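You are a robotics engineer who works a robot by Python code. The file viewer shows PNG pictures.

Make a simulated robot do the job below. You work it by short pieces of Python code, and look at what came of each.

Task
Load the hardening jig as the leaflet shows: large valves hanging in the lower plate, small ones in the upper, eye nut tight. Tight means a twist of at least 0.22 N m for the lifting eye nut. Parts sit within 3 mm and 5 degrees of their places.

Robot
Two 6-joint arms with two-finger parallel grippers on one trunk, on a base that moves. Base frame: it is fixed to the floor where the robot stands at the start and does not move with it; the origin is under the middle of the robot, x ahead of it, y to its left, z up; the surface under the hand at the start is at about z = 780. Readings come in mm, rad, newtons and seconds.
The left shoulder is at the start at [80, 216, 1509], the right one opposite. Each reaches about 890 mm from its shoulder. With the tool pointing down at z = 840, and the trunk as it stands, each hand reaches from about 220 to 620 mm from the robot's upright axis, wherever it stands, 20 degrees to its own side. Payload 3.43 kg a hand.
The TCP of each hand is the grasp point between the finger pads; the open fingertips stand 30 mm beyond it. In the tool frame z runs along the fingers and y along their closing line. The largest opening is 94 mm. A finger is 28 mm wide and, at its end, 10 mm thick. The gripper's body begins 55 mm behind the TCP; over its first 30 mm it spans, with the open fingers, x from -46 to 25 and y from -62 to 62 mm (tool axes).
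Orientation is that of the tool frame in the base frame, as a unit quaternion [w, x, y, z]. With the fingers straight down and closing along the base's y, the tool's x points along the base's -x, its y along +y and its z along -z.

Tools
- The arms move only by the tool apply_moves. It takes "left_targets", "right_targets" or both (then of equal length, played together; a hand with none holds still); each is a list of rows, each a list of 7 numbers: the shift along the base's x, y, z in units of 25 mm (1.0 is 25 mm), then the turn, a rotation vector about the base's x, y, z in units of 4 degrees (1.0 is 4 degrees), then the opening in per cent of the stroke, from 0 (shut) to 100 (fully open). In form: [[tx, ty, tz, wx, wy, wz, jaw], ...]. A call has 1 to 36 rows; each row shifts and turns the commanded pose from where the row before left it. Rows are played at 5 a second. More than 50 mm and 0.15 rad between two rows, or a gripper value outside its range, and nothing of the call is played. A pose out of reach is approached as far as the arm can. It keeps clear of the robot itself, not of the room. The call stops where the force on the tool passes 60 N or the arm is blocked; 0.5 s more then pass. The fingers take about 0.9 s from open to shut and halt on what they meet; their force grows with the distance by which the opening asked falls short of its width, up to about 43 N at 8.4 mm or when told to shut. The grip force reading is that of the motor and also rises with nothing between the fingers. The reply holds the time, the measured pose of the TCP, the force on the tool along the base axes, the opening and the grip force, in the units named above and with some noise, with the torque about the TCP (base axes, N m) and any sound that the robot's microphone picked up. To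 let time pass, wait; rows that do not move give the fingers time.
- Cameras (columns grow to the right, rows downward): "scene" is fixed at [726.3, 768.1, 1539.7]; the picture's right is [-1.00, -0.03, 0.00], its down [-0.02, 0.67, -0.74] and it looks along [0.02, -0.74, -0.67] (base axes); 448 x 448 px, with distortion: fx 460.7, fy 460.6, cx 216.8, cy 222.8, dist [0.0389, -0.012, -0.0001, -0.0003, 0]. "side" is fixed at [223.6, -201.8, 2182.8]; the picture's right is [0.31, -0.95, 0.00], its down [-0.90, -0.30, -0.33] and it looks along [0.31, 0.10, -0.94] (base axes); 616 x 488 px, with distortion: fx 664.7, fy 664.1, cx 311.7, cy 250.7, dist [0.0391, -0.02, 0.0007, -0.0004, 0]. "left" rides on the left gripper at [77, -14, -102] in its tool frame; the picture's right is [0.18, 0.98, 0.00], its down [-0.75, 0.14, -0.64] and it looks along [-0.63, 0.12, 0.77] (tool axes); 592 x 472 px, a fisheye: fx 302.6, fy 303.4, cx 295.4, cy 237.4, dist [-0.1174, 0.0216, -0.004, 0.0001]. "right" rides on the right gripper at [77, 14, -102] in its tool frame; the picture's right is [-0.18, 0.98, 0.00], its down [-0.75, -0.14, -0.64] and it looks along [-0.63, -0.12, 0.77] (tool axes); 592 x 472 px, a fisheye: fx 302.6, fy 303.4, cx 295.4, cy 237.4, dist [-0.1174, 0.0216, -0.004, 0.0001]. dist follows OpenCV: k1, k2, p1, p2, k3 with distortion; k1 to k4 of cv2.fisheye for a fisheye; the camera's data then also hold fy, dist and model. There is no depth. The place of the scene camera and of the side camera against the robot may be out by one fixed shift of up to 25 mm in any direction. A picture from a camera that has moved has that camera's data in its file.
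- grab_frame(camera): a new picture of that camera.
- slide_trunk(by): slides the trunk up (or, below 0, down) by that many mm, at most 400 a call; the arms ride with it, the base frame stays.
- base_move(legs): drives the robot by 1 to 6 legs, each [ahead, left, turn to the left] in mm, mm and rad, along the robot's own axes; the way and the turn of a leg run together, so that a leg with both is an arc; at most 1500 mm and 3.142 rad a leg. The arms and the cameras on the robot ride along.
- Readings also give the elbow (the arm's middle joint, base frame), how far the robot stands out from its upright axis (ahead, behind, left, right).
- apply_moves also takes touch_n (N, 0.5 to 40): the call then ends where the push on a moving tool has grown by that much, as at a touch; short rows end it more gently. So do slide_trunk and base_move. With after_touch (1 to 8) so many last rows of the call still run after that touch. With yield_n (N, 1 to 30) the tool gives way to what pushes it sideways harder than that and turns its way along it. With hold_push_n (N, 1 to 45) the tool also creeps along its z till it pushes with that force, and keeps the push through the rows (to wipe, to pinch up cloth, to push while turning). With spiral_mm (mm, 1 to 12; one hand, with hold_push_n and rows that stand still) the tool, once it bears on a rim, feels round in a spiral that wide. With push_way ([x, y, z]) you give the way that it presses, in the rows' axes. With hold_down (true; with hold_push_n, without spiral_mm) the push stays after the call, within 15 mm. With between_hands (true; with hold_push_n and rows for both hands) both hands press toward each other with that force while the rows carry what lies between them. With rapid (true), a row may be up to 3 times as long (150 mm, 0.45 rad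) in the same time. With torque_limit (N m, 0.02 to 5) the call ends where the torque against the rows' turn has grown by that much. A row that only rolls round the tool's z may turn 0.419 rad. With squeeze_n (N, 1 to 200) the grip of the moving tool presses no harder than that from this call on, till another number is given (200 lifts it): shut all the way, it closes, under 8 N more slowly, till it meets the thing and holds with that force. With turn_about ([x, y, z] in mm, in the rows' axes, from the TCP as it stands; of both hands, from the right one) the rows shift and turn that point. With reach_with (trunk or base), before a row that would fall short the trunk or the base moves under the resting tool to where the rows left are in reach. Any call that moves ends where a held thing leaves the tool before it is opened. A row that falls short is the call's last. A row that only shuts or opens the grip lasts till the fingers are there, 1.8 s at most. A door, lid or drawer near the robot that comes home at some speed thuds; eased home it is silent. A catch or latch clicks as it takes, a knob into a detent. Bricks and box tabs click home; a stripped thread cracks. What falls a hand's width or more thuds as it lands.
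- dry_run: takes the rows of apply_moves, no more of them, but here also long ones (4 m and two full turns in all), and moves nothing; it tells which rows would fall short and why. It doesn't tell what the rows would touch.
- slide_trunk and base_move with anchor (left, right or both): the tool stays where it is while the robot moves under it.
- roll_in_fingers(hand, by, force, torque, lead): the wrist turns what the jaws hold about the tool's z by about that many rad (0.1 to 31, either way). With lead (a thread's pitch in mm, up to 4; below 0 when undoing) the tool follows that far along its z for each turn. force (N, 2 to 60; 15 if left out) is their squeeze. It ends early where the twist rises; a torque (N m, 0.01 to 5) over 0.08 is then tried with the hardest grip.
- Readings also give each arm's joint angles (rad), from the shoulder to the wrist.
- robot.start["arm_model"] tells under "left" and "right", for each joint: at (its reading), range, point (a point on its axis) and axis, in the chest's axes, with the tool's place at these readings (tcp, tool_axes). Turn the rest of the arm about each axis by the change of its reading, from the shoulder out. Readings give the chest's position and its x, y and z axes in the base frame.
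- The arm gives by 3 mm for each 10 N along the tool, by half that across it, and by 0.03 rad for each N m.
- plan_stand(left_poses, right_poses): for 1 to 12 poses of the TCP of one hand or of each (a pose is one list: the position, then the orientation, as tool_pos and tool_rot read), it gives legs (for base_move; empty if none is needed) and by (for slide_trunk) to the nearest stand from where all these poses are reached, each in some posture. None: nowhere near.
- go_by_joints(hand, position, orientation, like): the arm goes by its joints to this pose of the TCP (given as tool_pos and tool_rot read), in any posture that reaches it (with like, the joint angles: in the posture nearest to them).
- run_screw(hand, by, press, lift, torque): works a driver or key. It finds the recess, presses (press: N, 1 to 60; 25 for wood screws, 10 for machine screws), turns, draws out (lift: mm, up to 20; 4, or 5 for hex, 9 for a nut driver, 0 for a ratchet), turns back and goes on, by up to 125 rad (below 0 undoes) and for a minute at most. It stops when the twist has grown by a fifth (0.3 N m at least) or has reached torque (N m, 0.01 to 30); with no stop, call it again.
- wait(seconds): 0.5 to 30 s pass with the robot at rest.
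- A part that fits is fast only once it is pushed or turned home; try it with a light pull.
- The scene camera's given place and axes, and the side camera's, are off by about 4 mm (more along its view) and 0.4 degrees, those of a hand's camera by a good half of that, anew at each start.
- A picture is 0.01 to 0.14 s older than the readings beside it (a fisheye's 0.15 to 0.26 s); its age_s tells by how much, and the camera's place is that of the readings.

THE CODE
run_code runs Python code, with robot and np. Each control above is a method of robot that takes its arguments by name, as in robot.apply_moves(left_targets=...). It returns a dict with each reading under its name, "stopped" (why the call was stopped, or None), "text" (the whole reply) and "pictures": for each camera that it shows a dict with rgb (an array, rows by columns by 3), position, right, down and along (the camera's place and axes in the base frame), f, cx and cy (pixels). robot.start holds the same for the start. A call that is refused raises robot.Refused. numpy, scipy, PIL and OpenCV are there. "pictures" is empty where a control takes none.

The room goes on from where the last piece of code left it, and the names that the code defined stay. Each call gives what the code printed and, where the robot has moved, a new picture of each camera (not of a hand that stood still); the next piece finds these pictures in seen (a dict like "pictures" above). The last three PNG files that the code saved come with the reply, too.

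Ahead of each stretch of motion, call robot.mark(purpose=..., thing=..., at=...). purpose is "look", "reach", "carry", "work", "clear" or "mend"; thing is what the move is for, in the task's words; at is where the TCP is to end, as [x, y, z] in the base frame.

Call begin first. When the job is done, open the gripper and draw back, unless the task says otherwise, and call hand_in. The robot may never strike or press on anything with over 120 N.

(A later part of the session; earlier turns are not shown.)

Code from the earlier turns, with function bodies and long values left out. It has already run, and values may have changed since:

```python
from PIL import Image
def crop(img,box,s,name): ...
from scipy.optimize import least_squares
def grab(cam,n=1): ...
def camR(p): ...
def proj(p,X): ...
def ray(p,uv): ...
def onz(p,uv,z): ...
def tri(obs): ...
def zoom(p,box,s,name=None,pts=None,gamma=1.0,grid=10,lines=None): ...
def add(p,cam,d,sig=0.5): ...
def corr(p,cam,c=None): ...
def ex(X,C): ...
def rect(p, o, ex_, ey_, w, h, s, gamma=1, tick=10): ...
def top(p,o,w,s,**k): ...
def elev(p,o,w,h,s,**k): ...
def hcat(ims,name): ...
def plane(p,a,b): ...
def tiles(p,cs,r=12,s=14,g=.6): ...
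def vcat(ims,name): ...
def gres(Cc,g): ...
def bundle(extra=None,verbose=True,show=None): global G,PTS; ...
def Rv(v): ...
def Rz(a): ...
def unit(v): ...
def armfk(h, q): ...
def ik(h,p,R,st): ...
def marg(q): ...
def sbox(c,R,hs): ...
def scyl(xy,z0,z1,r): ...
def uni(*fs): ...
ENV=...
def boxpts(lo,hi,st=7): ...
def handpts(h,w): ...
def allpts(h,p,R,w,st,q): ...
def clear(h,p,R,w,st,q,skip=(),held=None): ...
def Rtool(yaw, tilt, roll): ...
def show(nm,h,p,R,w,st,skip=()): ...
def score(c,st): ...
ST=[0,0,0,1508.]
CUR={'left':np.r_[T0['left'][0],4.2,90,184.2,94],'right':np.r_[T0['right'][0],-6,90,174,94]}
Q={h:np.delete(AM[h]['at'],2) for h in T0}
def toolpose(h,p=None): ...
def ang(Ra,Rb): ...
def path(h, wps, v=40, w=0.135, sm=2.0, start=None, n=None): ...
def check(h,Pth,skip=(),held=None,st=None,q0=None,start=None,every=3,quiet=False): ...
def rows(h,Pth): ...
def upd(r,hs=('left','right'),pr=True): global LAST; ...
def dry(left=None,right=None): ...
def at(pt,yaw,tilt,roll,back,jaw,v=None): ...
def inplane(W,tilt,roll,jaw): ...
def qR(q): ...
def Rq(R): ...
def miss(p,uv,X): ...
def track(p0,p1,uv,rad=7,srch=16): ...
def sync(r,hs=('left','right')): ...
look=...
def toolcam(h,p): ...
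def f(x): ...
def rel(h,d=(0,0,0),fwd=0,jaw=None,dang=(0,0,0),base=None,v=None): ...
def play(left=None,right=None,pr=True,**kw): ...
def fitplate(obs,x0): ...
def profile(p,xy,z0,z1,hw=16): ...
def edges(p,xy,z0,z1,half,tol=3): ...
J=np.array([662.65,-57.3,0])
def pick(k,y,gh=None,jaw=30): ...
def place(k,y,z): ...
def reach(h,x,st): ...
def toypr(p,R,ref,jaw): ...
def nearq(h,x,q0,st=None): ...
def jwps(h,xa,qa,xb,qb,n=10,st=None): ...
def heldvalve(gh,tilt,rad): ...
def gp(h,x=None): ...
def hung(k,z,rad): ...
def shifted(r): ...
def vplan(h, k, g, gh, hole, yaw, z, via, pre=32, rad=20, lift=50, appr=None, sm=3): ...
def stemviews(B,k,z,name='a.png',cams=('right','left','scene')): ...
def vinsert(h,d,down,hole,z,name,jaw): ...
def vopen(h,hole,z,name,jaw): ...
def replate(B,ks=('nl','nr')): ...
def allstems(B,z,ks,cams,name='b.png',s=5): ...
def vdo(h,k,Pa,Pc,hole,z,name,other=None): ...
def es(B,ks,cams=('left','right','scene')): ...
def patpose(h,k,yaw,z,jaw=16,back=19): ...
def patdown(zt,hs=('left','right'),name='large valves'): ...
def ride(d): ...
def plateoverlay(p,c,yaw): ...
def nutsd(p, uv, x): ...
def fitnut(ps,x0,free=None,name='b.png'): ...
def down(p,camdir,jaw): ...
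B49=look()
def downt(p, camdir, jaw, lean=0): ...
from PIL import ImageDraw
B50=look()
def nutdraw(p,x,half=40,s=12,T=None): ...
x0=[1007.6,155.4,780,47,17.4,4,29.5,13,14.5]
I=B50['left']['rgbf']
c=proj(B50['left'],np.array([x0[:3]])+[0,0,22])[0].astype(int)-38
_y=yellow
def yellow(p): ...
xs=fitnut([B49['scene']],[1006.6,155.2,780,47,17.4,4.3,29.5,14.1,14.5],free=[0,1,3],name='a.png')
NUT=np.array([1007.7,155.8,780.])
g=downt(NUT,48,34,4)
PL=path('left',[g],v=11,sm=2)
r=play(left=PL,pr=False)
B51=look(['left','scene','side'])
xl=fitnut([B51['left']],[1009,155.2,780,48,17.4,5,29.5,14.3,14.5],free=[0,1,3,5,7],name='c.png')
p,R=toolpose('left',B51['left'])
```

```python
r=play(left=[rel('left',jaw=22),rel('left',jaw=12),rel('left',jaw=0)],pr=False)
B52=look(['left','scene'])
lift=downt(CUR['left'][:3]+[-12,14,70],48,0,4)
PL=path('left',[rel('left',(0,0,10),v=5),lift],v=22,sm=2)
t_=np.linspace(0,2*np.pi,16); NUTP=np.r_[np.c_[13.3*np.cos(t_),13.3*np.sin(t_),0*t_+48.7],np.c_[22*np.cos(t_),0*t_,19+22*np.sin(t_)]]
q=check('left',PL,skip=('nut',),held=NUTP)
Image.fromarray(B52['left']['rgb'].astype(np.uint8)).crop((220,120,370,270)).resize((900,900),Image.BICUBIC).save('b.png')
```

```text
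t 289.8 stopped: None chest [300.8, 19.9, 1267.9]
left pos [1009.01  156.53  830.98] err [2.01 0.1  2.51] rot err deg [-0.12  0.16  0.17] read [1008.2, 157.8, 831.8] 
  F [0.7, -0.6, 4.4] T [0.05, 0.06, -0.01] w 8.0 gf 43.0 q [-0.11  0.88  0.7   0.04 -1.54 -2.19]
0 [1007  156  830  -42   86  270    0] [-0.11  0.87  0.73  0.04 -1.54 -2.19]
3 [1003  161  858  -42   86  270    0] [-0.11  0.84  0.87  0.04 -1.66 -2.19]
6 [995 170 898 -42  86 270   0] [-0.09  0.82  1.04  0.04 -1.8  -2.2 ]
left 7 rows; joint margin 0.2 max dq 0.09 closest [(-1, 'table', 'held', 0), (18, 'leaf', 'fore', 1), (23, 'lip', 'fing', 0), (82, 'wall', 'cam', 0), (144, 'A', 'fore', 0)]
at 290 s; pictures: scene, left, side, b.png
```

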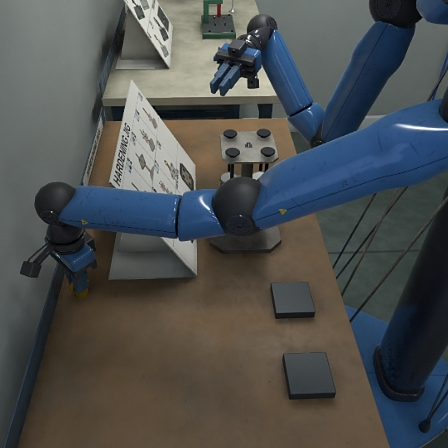

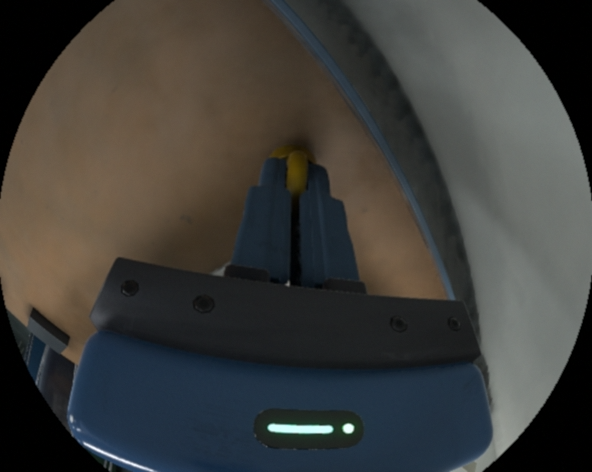

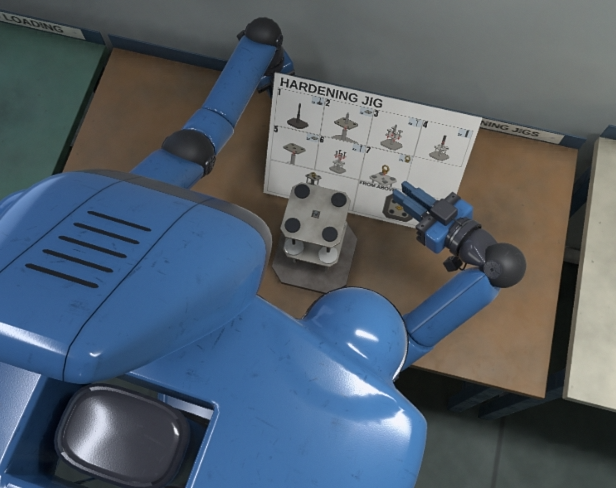

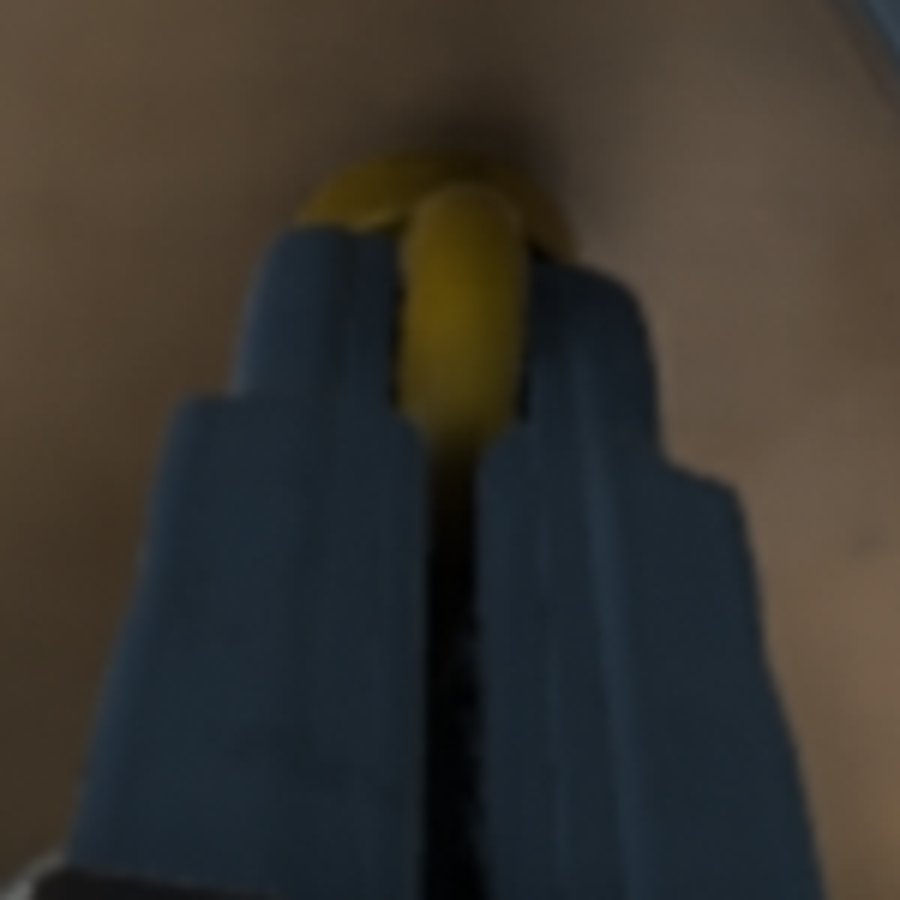

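```python
robot.mark(purpose='carry',thing='eye nut',at=[662.65,-57.3,1074])
r=play(left=PL,pr=False); print(r['stopped'])
B53=look(['left','scene'])
hcat([Image.fromarray(B53['left']['rgb'].astype(np.uint8)).crop((240,130,350,240)).resize((770,770),Image.BICUBIC),elev(B53['scene'],CUR['left'][:3]-[0,0,25],90,96,8)],'b.png')
for dz in (0,80,160,238):
    st=[ST[0],ST[1],0,ST[3]+dz]; print(clear('left',CUR['left'][:3]+[0,0,dz],Rtool(*CUR['left'][3:6]),8,st,Q['left'],('nut',),NUTP)[:3])
for t in np.linspace(0,1,7):
    d=np.array([-170*t,45*t,238]); st=[ST[0]+d[0],ST[1]+d[1],0,ST[3]+238]; qr=nearq('right',CUR['right'],Q['right'],st)
    print(clear('left',CUR['left'][:3]+d,Rtool(*CUR['left'][3:6]),8,st,Q['left'],('nut',),NUTP)[:2],qr.round(2),clear('right',CUR['right'][:3],Rtool(*CUR['right'][3:6]),13,st,qr)[:2])
```

```text
None
t 292.3 stopped: None chest [301.3, 20.8, 1267.4]
left pos [994.22 169.34 898.95] err [-0.78 -1.09  0.48] rot err deg [-0.16  0.52  0.03] read [996.7, 170.5, 898.1] 
  F [-0.5, -0.4, -0.6] T [-0.01, -0.01, 0.0] w 8.1 gf 42.3 q [-0.09  0.83  1.02  0.04 -1.8  -2.2 ]
[(39, 'leaf', 'fore'), (44, 'lip', 'held'), (69, 'table', 'held')]
[(47, 'leaf', 'box'), (94, 'wall', 'cam'), (108, 'lip', 'held')]
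[(73, 'leaf', 'held'), (94, 'wall', 'cam'), (185, 'lip', 'held')]
[(93, 'leaf', 'held'), (94, 'wall', 'cam'), (259, 'u_fl', 'fore')]
[(93, 'leaf', 'held'), (94, 'wall', 'cam')] [ 0.68 -0.11  1.78  1.32 -1.78 -1.52] [(89, 'A', 'fing'), (91, 'u_fr', 'fing')]
[(81, 'leaf', 'held'), (122, 'wall', 'cam')] [ 0.64 -0.03  1.7   1.32 -1.74 -1.52] [(89, 'A', 'fing'), (91, 'u_fr', 'fing')]
[(75, 'leaf', 'held'), (151, 'wall', 'cam')] [ 0.61  0.04  1.62  1.32 -1.71 -1.52] [(89, 'A', 'fing'), (91, 'u_fr', 'fing')]
[(78, 'leaf', 'held'), (179, 'wall', 'cam')] [ 0.59  0.12  1.52  1.32 -1.68 -1.53] [(89, 'A', 'fing'), (91, 'u_fr', 'fing')]
[(89, 'leaf', 'held'), (207, 'wall', 'cam')] [ 0.56  0.2   1.42  1.31 -1.66 -1.54] [(89, 'A', 'fing'), (91, 'u_fr', 'fing')]
[(107, 'leaf', 'held'), (236, 'wall', 'cam')] [ 0.54  0.28  1.3   1.31 -1.63 -1.57] [(89, 'A', 'fing'), (91, 'u_fr', 'fing')]
[(128, 'leaf', 'held'), (234, 'A', 'held')] [ 0.53  0.37  1.17  1.31 -1.6  -1.61] [(89, 'A', 'fing'), (91, 'u_fr', 'fing')]
at 292 s; pictures: scene, left, side, b.png
```

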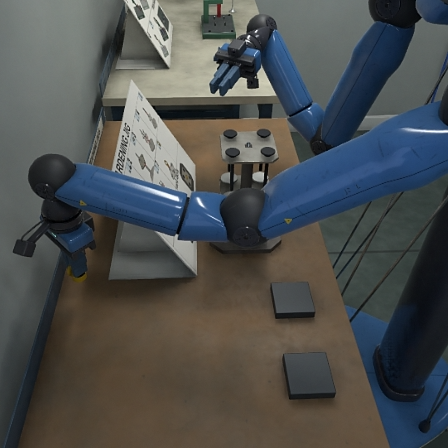

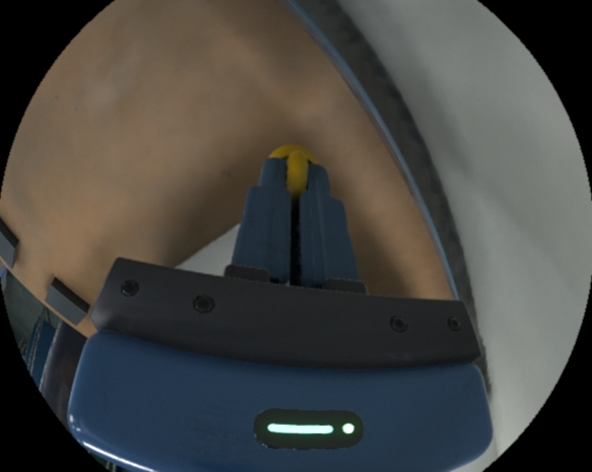

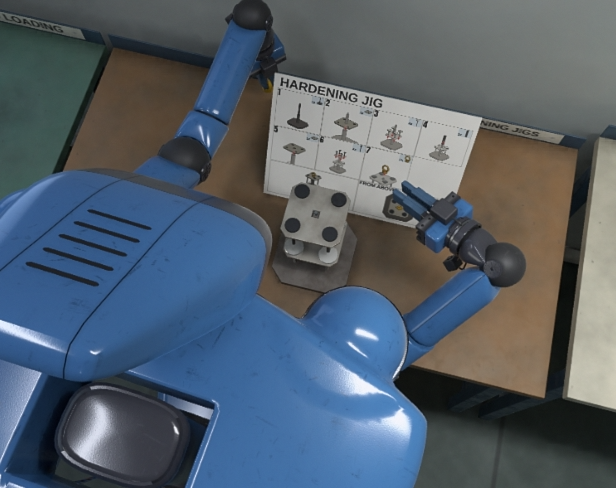

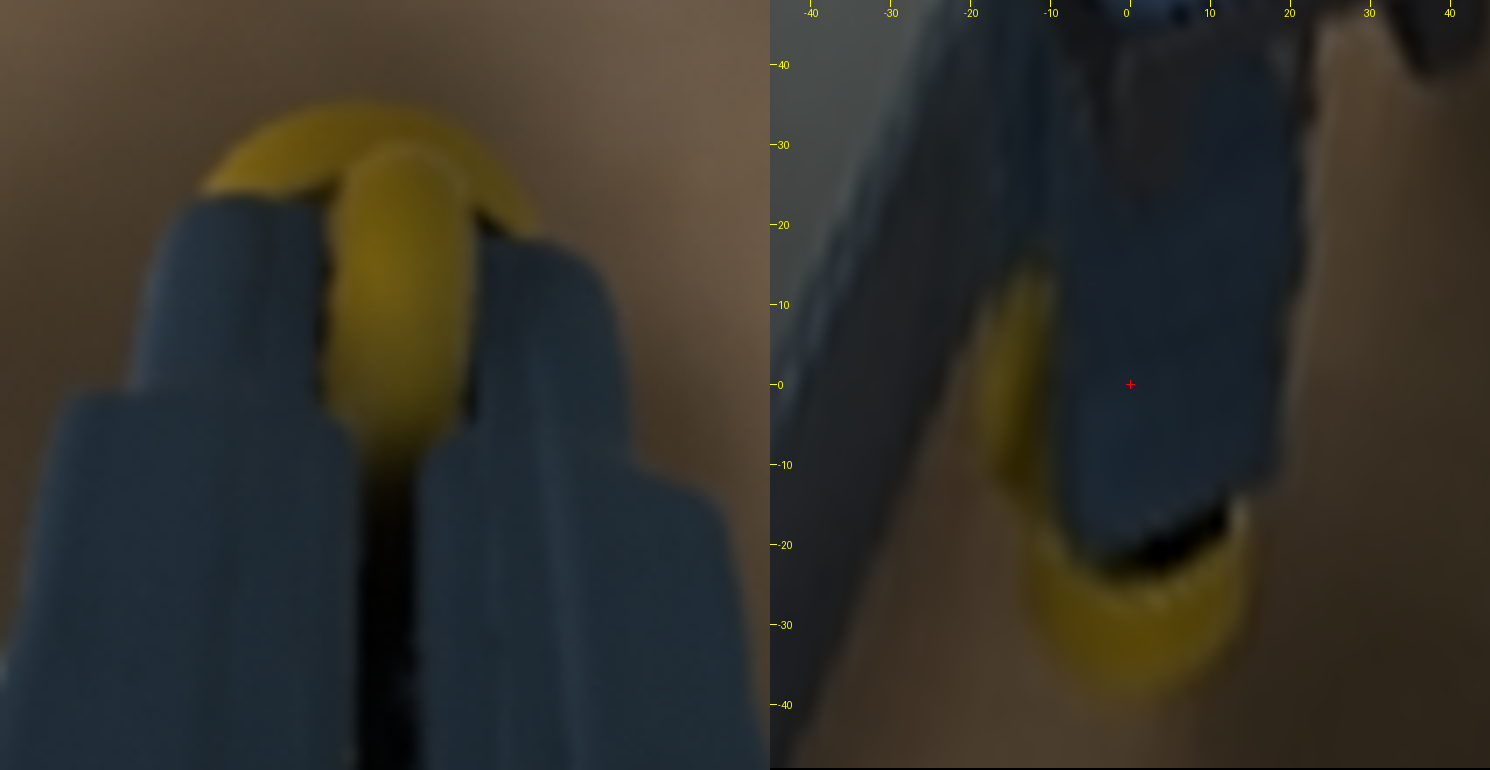

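```python
r=robot.slide_trunk(by=238,anchor='right'); print(r['stopped'],r['chest position'],r['left_tool_pos'],r['right_tool_pos'],[l for l in r['text'].splitlines() if not l.startswith(('left','right','clock','robot x','stands','chest'))])
if not r['stopped'] and r['left_tool_pos'][2]>1120:
    r=robot.base_move(legs=[[-170,45,0]],anchor='right'); print(r['stopped'],r['chest position'],r['left_tool_pos'],r['right_tool_pos'],[l for l in r['text'].splitlines() if not l.startswith(('left','right','clock','stands','chest'))])
r=robot.wait(seconds=.5); shifted(r); print(ST,CUR); upd(r)
```

```text
None [302.2, 20.5, 1507.3] [995.6, 170.8, 1135.3] [721.9, -218.4, 1081.6] ['trunk travel left (down, up): [-838.0, 2.0]']
None [131.2, 64.7, 1506.0] [826.4, 214.7, 1136.6] [721.7, -219.4, 1083.1] ['trunk travel left (down, up): [-838.0, 2.0]', 'robot x, y, heading: [130.2, 64.7, -0.003]']
left cam [ 827.63  213.92 1135.09] read [826.8, 214.7, 1136.3] fk [ 825.72  214.98 1135.41]
right cam [ 724.09 -220.6  1079.37] read [722.1, -219.5, 1082.9] fk [ 722.47 -219.32 1084.03]
[131.7, 64.6, -0.0001999999973333334, 1506.0] {'left': array([ 826.74,  214.57, 1135.77,  -42.  ,   86.  ,  270.  ,    0.  ]), 'right': array([ 722.69, -219.73, 1082.3 ,   62.27,   15.  , -180.  ,   13.  ])}
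t 301.4 stopped: None chest [131.7, 64.6, 1506.0]
left pos [ 827.63  213.92 1135.09] err [ 0.89 -0.65 -0.68] rot err deg [-0.19  0.36  0.15] read [826.8, 214.7, 1136.3] 
  F [-0.7, -0.1, -1.4] T [0.01, 0.03, -0.01] w 8.1 gf 43.0 q [-0.09  0.83  1.02  0.04 -1.8  -2.2 ]
right pos [ 724.09 -220.6  1079.37] err [ 1.4  -0.87 -2.93] rot err deg [ 0.32 -0.06 -0.03] read [722.1, -219.5, 1082.9] 
  F [-0.1, 0.3, 0.8] T [-0.01, -0.04, -0.01] w 12.6 gf 0.0 q [ 0.53  0.38  1.16  1.31 -1.6  -1.61]
at 301 s; pictures: scene, left, side
```

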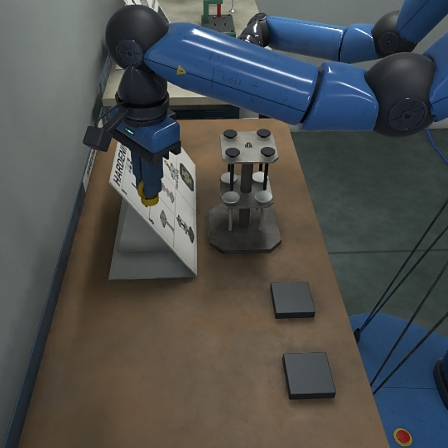

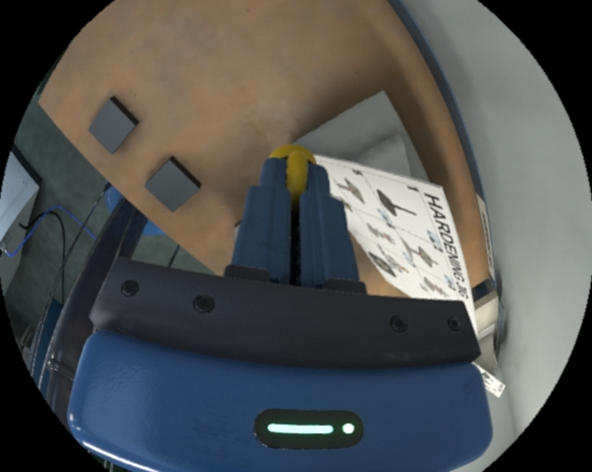

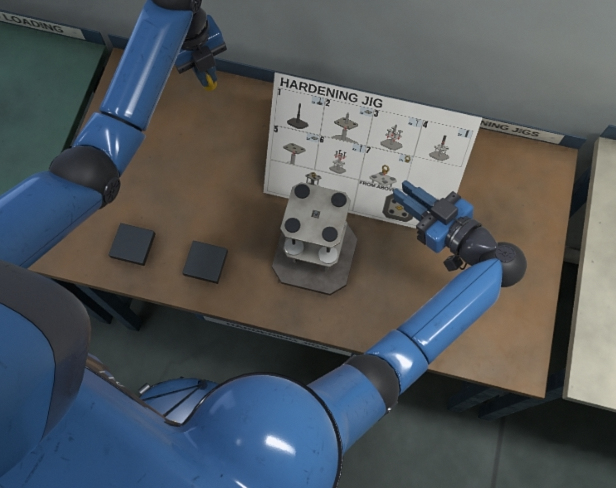

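```python
ENV.pop('nut',None)
def dn(p,camdir,jaw): return np.array([*p,-42,90,-42-camdir+360,jaw],float)
print(ang(Rtool(*dn(J,295,0)[3:6]),Rtool(*down(J,295,0)[3:6])), dn(J,48,0))
hv=dn(J+[0,0,1118],302,0)
PL=path('left',[hv],v=30,w=.145,sm=3); q=check('left',PL,held=NUTP,every=4); dry(PL,None)
XR,rR,_=allpts('right',CUR['right'][:3],Rtool(*CUR['right'][3:6]),13,ST,Q['right'])
from scipy.spatial.distance import cdist
def hh(x,q0):
    X,r_,n=allpts('left',x[:3],Rtool(*x[3:6]),60,ST,nearq('left',x,q0)); return (cdist(X[::2],XR[::2])-r_[::2,None]-rR[None,::2]).min()
print([round(hh(dn(J+[0,0,1064],c,60),q)) for c in range(-20,310,20)])
```

```text
2.431919874114096e-16 [662.65 -57.3    0.   -42.    90.   270.     0.  ]
0 [ 826  213 1136  -42   86  269    0] [-0.1   0.82  1.03  0.04 -1.8  -2.17]
4 [ 808  184 1134  -42   86  241    0] [-0.15  0.78  1.11  0.04 -1.84 -1.64]
8 [ 787  149 1131  -42   87  208    0] [-0.22  0.73  1.19  0.03 -1.88 -1.  ]
12 [ 766  114 1129  -42   87  176    0] [-0.28  0.7   1.24  0.02 -1.9  -0.37]
16 [ 745   79 1127  -42   88  143    0] [-0.36  0.68  1.28  0.01 -1.92  0.27]
20 [ 724   44 1125  -42   89  110    0] [-0.43  0.66  1.3   0.01 -1.94  0.92]
24 [ 702    9 1122  -42   89   78    0] [-0.5   0.65  1.31  0.   -1.94  1.56]
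28 [ 681  -26 1120  -42   90   45    0] [-0.58  0.66  1.29  0.   -1.94  2.2 ]
32 [ 664  -56 1118  -42   90   17    0] [-0.64  0.67  1.27  0.   -1.93  2.74]
33 [ 663  -57 1118  -42   90   16    0] [-0.64  0.67  1.27  0.   -1.93  2.77]
left 34 rows; joint margin 0.06 max dq 0.16 closest [(43, 'u_fl', 'held', 28), (44, 'post', 'held', 30), (47, 'u_fr', 'held', 33), (47, 'u_nl', 'held', 31), (47, 'u_nr', 'held', 33)]
every row is in reach
[97, 93, 95, 92, 91, 95, 98, 102, 95, 95, 90, 95, 93, 83, 76, 69, 71]
at 301 s; pictures: scene, side
```

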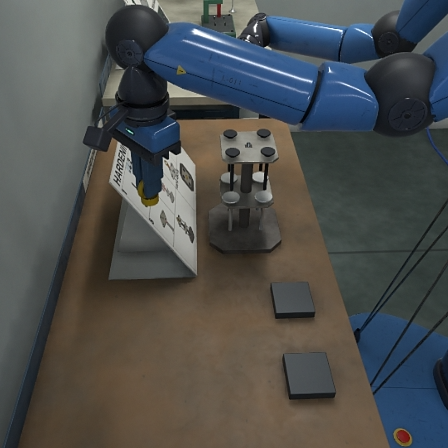

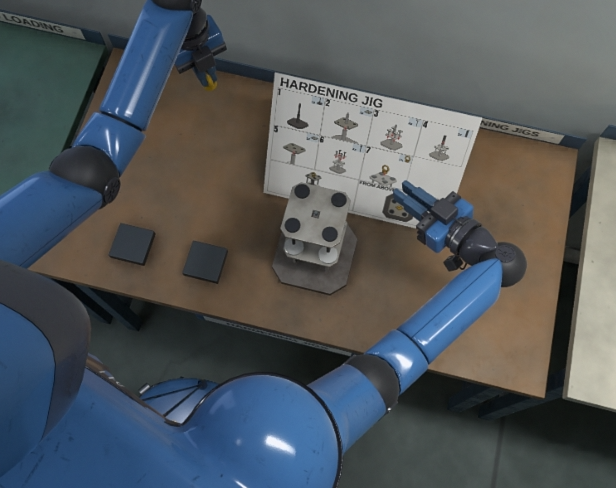

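```python
B54={c:corr(grab(c,6),c) for c in ('scene','side','right')}
r=play(left=PL,pr=False); print(r['stopped'])
B55=look()
hcat([Image.fromarray(B55['left']['rgb'].astype(np.uint8)).crop((230,90,360,220)).resize((780,780),Image.BICUBIC),elev(B55['right'],J+[0,0,1060],70,110,7,gamma=.7)],'b.png')
```

```text
None
t 309.0 stopped: None chest [131.4, 64.5, 1506.0]
left pos [ 661.15  -60.35 1117.01] err [-1.5  -3.05 -0.99] rot err deg [ 0.49  0.02 -0.06] read [661.7, -58.3, 1117.5] 
  F [0.4, 0.1, -1.5] T [0.02, -0.04, 0.02] w 8.1 gf 43.0 q [-0.65  0.67  1.26 -0.01 -1.94  2.77]
right pos [ 723.88 -220.71 1079.48] err [ 1.19 -0.98 -2.82] rot err deg [ 0.32 -0.07 -0.03] read [721.9, -219.6, 1083.0] 
  F [-0.5, 0.5, 0.2] T [-0.01, -0.02, 0.01] w 12.6 gf 0.0 q [ 0.53  0.38  1.16  1.31 -1.6  -1.61]
at 309 s; pictures: scene, left, side, b.png
```

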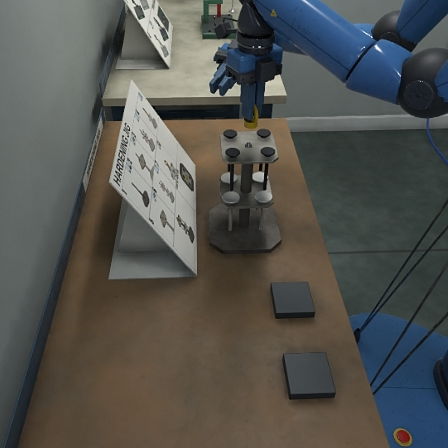

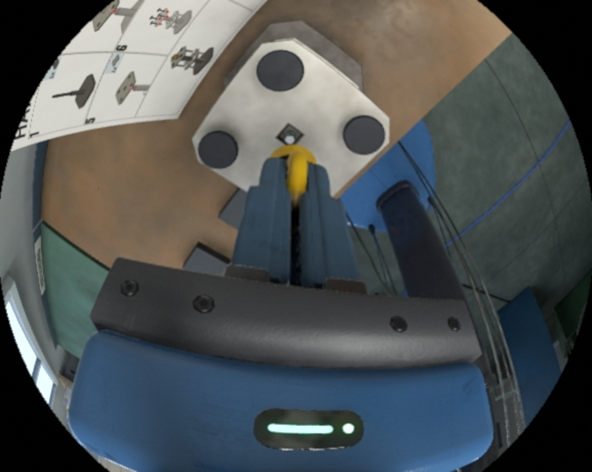

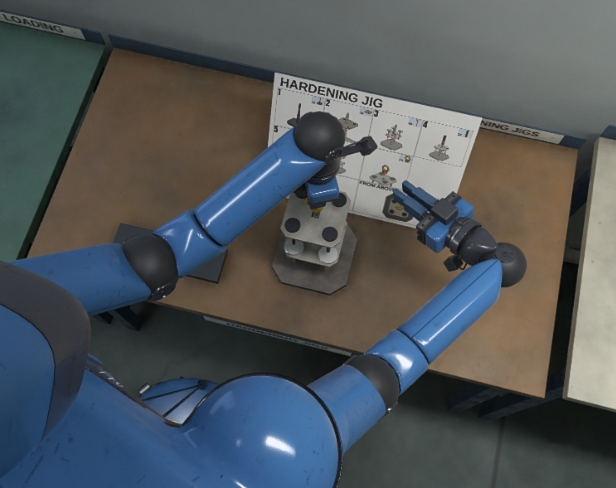

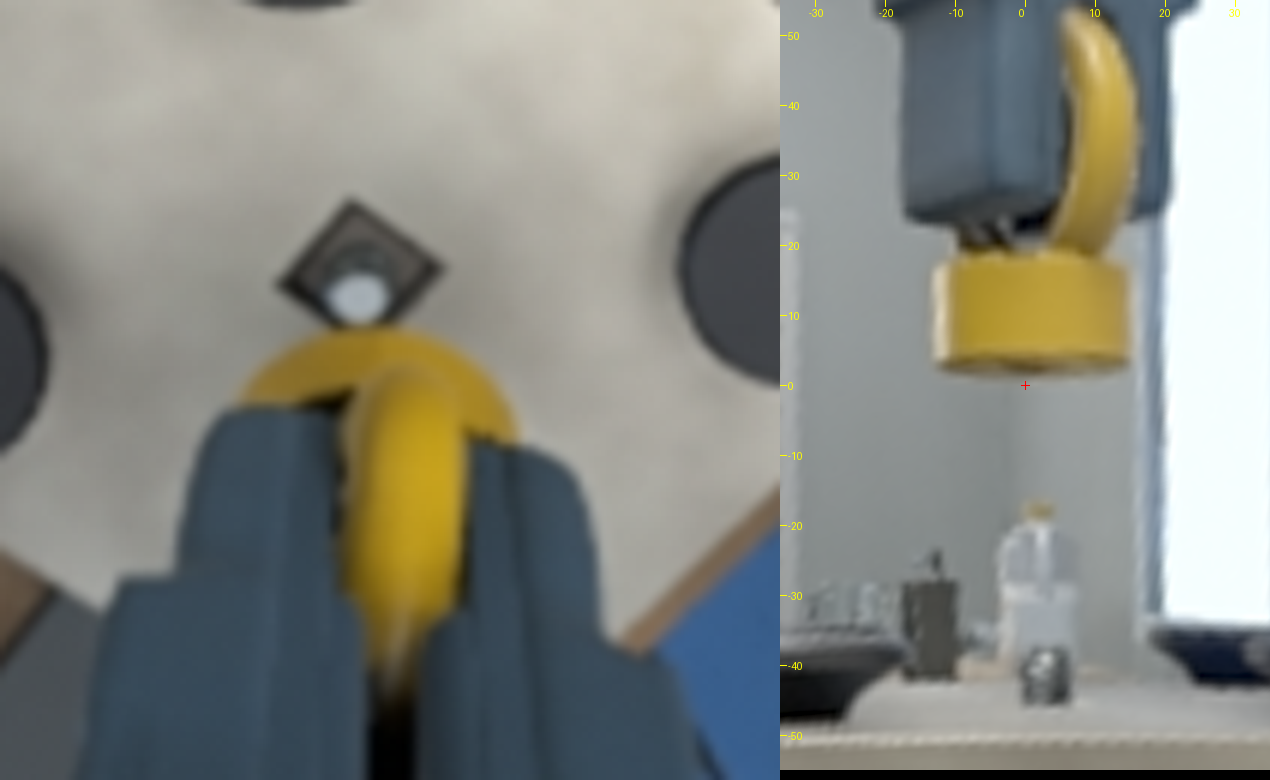

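```python
from scipy.ndimage import map_coordinates
pL=B55['left']; p,R=toolpose('left',pL)
def samp(p_,X,f):
    uv=proj(p_,X); return map_coordinates(f,[uv[:,1],uv[:,0]],order=1)
fB=pL['rgbf'][...,2]; pts=[]
for a in list(range(-80,-22,6))+list(range(8,55,6)):
    rr=np.linspace(10,19,91); X=p+np.c_[rr*np.cos(np.radians(a)),rr*np.sin(np.radians(a)),0*rr+50]@R.T; s=samp(pL,X,fB)
    mid=(s[:15].mean()+s[-15:].mean())/2; i=np.argmax(s>mid); pts.append([rr[i]*np.cos(np.radians(a)),rr[i]*np.sin(np.radians(a))])
pts=np.array(pts); print(np.linalg.norm(pts,axis=1).round(1))
for RR in (13.5,14): print(RR,least_squares(lambda c:np.linalg.norm(pts-c,axis=1)-RR,[0,0]).x)
zs=p[2]-50-41; st_=onz(pL,[289.17,139.17],zs); print('stud',st_,'in tool',R.T@(np.ravel(st_)-p),'nut bottom',p+R@[0,0,50])
hcat([top(pL,[*J[:2],zs],130,6),top(pL,[*J[:2],zs],30,20),elev(B55['scene'],J+[0,0,1055],50,90,8,gamma=.7)],'b.png')
```

```text
[15.2 14.4 14.2 14.3 14.2 14.1 14.1 14.2 13.4 13.2 14.3 14.2 14.2 14.1 14.1 14.  13.9 13.8]
13.5 [ 0.65 -0.36]
14 [ 0.02 -0.21]
stud [[ 663.51  -59.01 1026.01]] in tool [ 0.79 -2.34 91.01] nut bottom [ 661.13  -59.92 1067.01]
at 309 s; pictures: b.png
```

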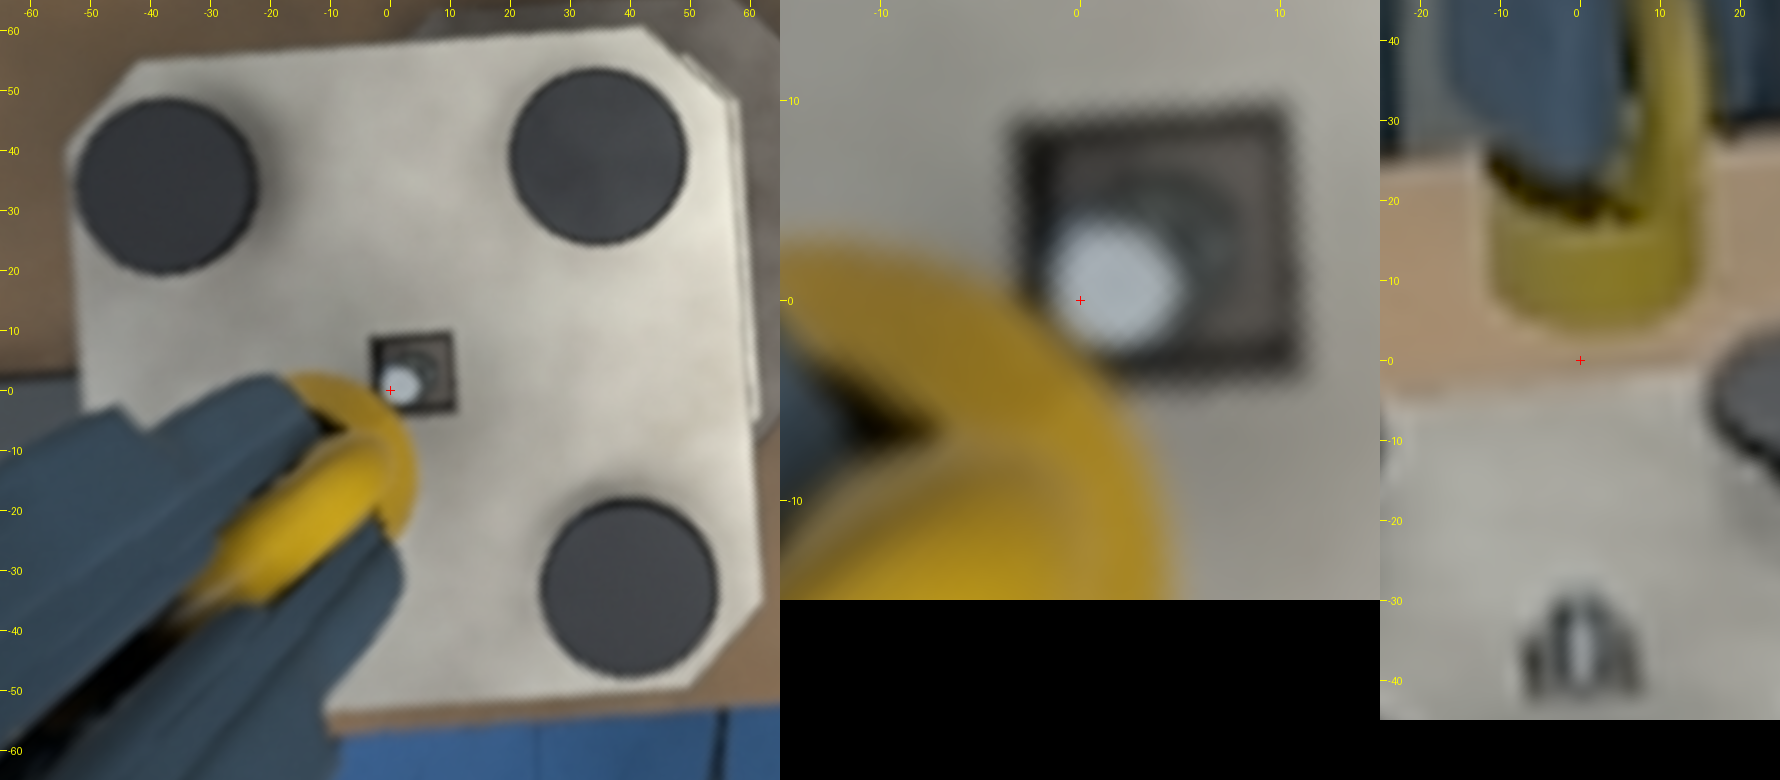

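```python
PL=path('left',[rel('left',(2.1,.8,-38))],v=9,sm=2)
r=play(left=PL,pr=False); print(r['stopped'])
def nv(B,name='b.png'): hcat([elev(B['right'],J+[3,0,1030],60,60,12,gamma=.7),elev(B['scene'],J+[0,0,1030],50,60,10,gamma=.7),top(B['left'],[*J[:2],1026],130,5)],name)
B56=look(); nv(B56)
p,R=toolpose('left',B56['left']); print(p+R@[0,-.2,50])
```

```text
None
t 311.2 stopped: None chest [131.4, 64.6, 1506.0]
left pos [ 661.85  -58.56 1079.9 ] err [-2.9  -2.06 -0.1 ] rot err deg [ 0.51  0.11 -0.  ] read [662.9, -58.2, 1081.7] 
  F [-0.2, -0.5, -1.0] T [0.02, -0.01, -0.01] w 8.1 gf 43.4 q [-0.64  0.65  1.18 -0.01 -1.83  2.77]
right pos [ 723.88 -220.71 1079.49] err [ 1.19 -0.98 -2.81] rot err deg [ 0.32 -0.08 -0.03] read [721.9, -219.5, 1083.0] 
  F [0.3, -0.1, -0.2] T [-0.01, -0.02, 0.01] w 12.6 gf 0.1 q [ 0.53  0.38  1.16  1.31 -1.6  -1.61]
[ 661.93  -58.01 1029.91]
at 311 s; pictures: scene, left, side, b.png
```

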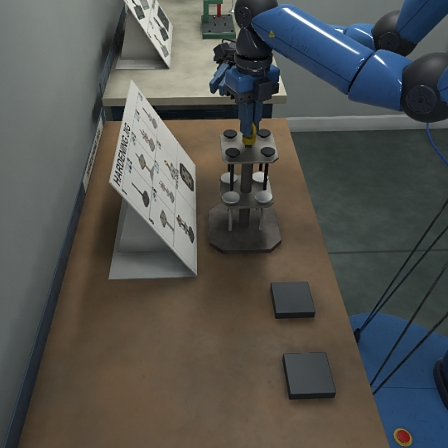

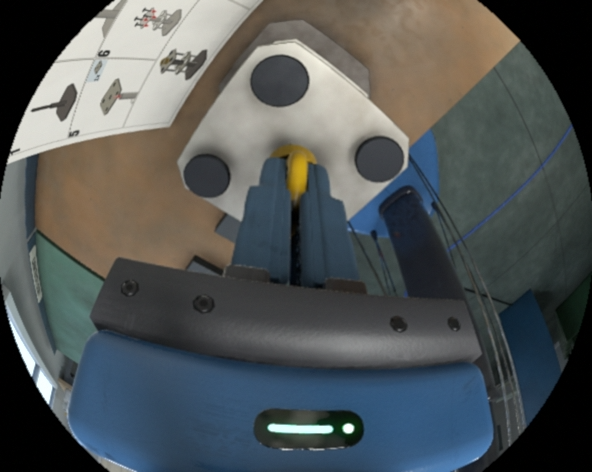

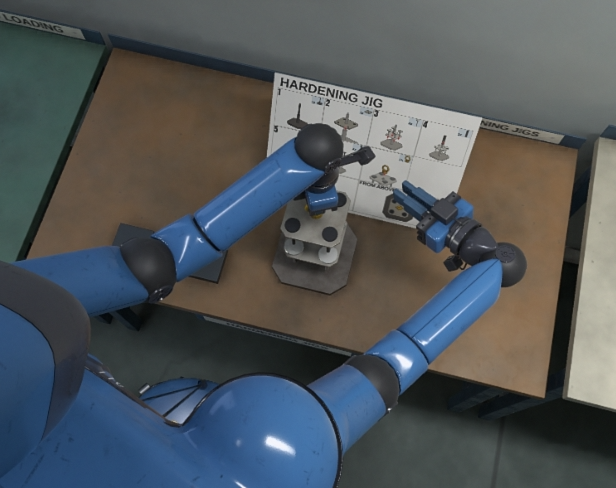

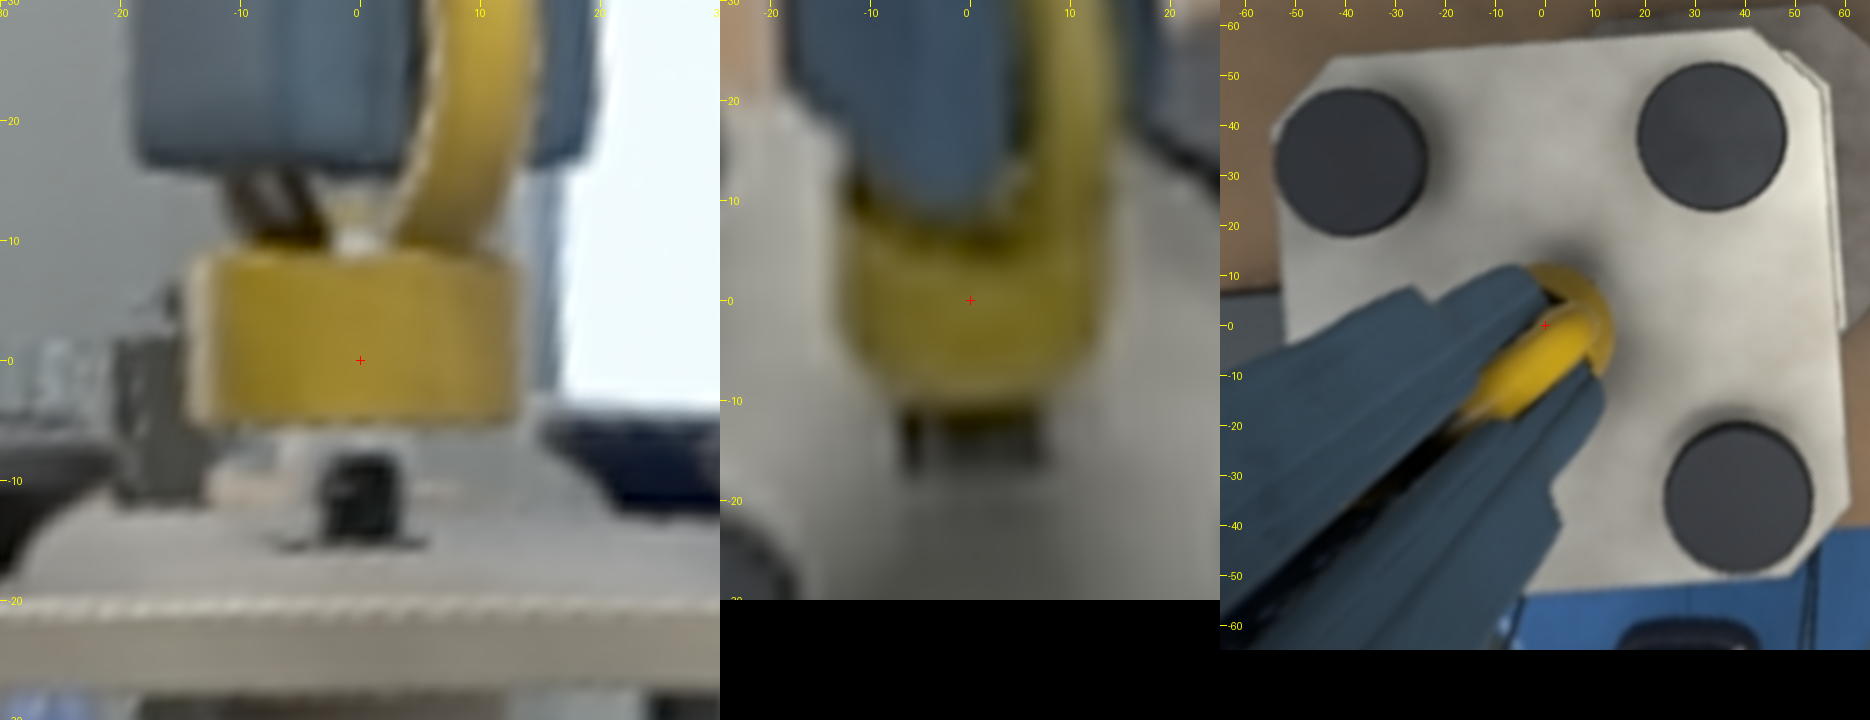

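```python
a=rel('left',(.5,.1,-1.2)); PL=np.r_[[a],path('left',[rel('left',(0,0,-6),base=a)],v=1.0,sm=0,start=a)]
r=play(left=PL,touch_n=4); print(CUR['left'])
B57=look(); nv(B57); print(LAST['left_mean force'])
```

```text
t 313.0 stopped: stopped in row 6 (left hand): the force on the tool changed by as much as was asked; the commanded pose now lies on the row's line, as far along as the tool got chest [131.3, 64.7, 1506.0]
left pos [ 662.62  -58.44 1077.59] err [-2.63 -2.04  0.49] rot err deg [ 0.47  0.35 -0.11] read [664.0, -56.6, 1076.6] 
  F [0.6, -0.6, -2.3] T [0.02, 0.08, -0.04] w 8.1 gf 43.1 q [-0.64  0.65  1.16 -0.01 -1.82  2.77]
  > left joints allow a turn about the tool's z of: [5.76, -0.175]
  > stopped in row 6 (left hand): the force on the tool changed by as much as was asked; the commanded pose now lies on the row's line, as far along as the tool got
[ 665.25  -56.4  1077.11  -42.     90.     16.      0.  ]
t 313.5 stopped: None chest [131.4, 64.6, 1506.0]
left pos [ 662.69  -58.5  1077.63] err [-2.56 -2.1   0.53] rot err deg [ 0.49  0.37 -0.1 ] read [664.0, -56.7, 1076.6] 
  F [-0.1, -0.1, -1.8] T [0.0, 0.1, -0.02] w 8.1 gf 43.1 q [-0.64  0.65  1.16 -0.01 -1.82  2.77]
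right pos [ 723.87 -220.7  1079.58] err [ 1.18 -0.97 -2.72] rot err deg [ 0.32 -0.08 -0.02] read [721.9, -219.5, 1083.1] 
  F [1.1, 0.4, 0.2] T [0.03, 0.02, 0.0] w 12.6 gf 0.0 q [ 0.53  0.38  1.16  1.31 -1.6  -1.61]
[-0.7, 0.49, -1.39]
at 313 s; pictures: scene, left, side, b.png
```

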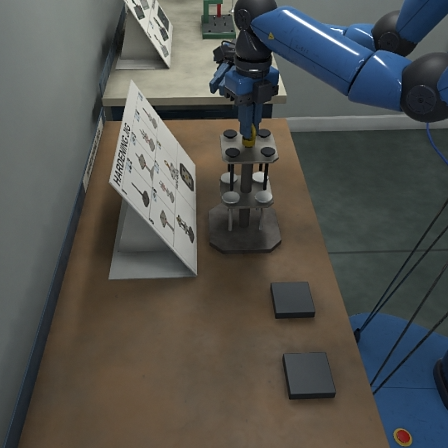

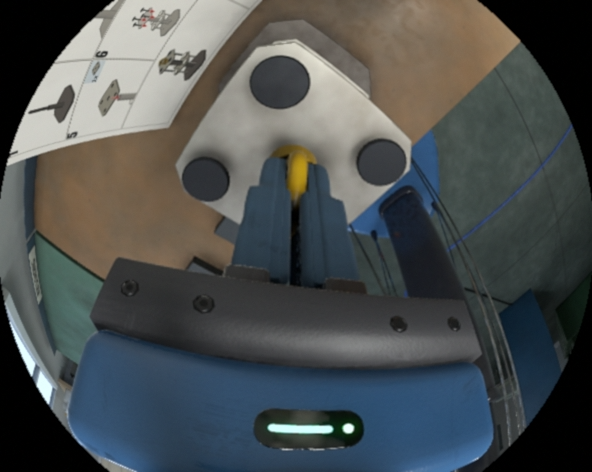

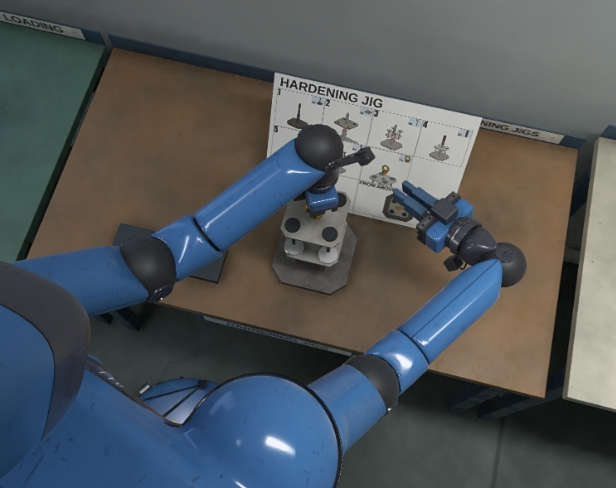

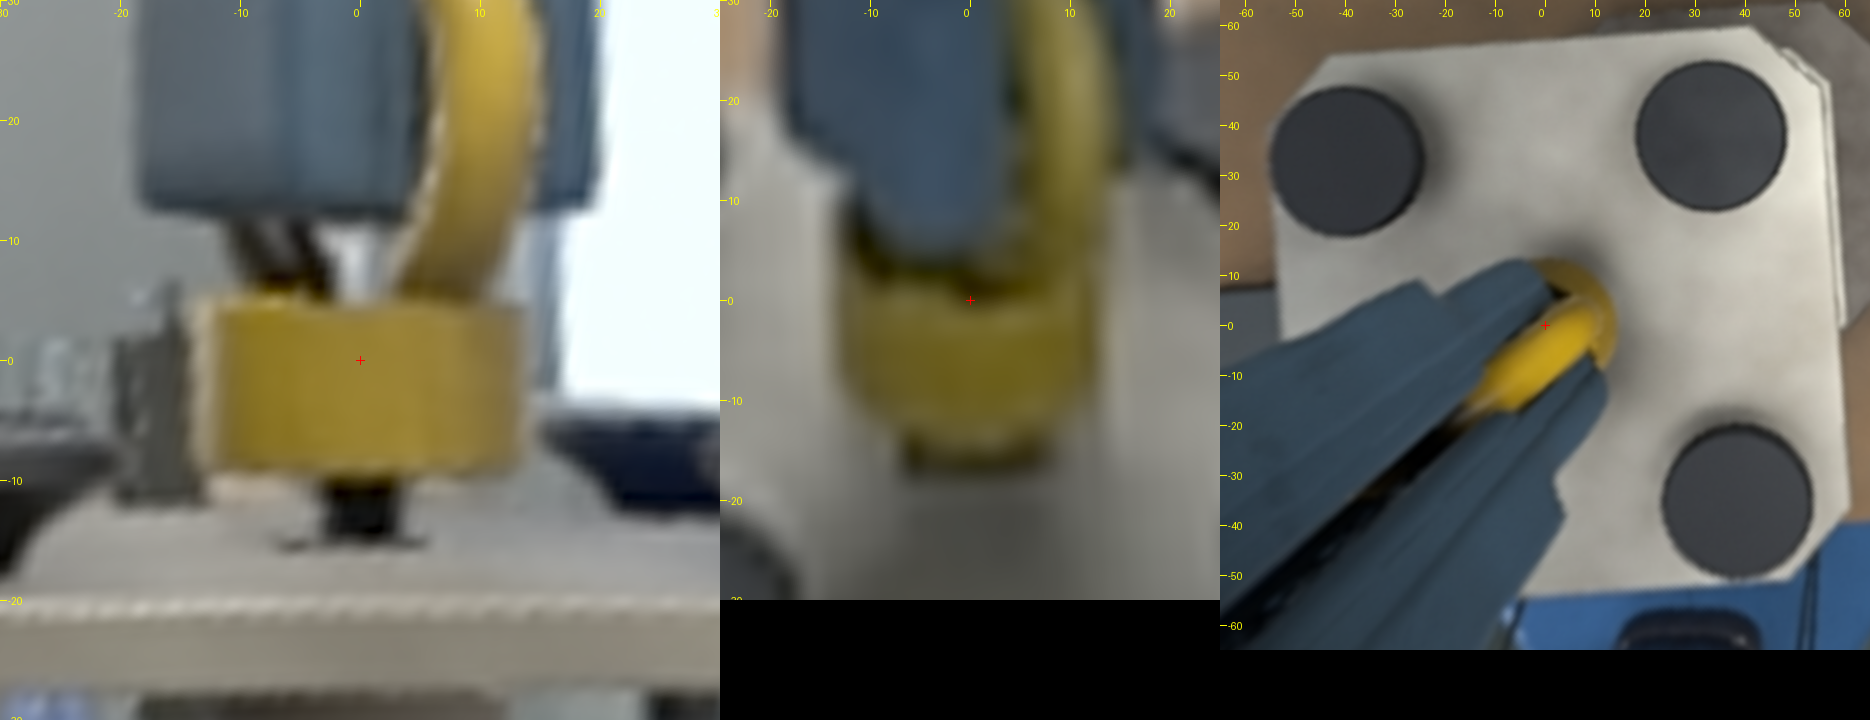

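```python
def prof(total,vmax,ramp=(.4,.75)):
    n=1
    while True:
        w=np.r_[ramp,np.ones(n),ramp[::-1]]
        if abs(total)/w.sum()<=vmax: return w*total/w.sum()
        n+=1
def rollrows(steps,jaw): return [[0.,0.,0.,0.,0.,float(-np.degrees(s)/4),float(jaw/94*100)] for s in steps]   # s>0: clockwise from above
def brief(r):
    print('t',r['clock'],r['stopped'],'pos',r['left_tool_pos'],'F',r['left_force'],'T',r['left_torque'],'w',r['left_grip_width'],'q6',r['left_joint angles'][-1],[l for l in r['text'].splitlines() if not l.startswith(('left','right','clock','trunk','robot x','stands','chest','stopped'))])
robot.mark(purpose='work',thing='eye nut',at=[664,-57,1071])
r=robot.apply_moves(left_targets=rollrows(prof(5.5,.32),0),hold_push_n=3,torque_limit=.18); brief(r)
B58=look(); nv(B58); print(LAST['left_mean force'])
```

```text
t 317.8 None pos [664.3, -57.3, 1074.3] F [1.9, 1.0, 2.2] T [0.01, 0.01, 0.03] w 8.1 q6 -2.728 []
t 318.3 stopped: None chest [133.5, 64.8, 1506.7]
left pos [ 662.8   -58.88 1074.26] err [-2.45 -2.48 -2.84] rot err deg [ 0.26  0.43 44.84] read [664.3, -57.3, 1074.3] 
  F [4.2, -0.2, 1.1] T [0.03, 0.03, -0.02] w 8.1 gf 42.9 q [-0.64  0.65  1.16  0.   -1.82 -2.73]
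right pos [ 724.09 -220.61 1079.37] err [ 1.4  -0.88 -2.93] rot err deg [ 0.32 -0.06 -0.03] read [722.1, -219.5, 1082.9] 
  F [0.7, -0.3, 0.9] T [0.02, 0.0, 0.03] w 12.6 gf 0.0 q [ 0.53  0.38  1.16  1.31 -1.6  -1.61]
[2.14, 0.59, 0.55]
at 318 s; pictures: scene, left, side, b.png
```

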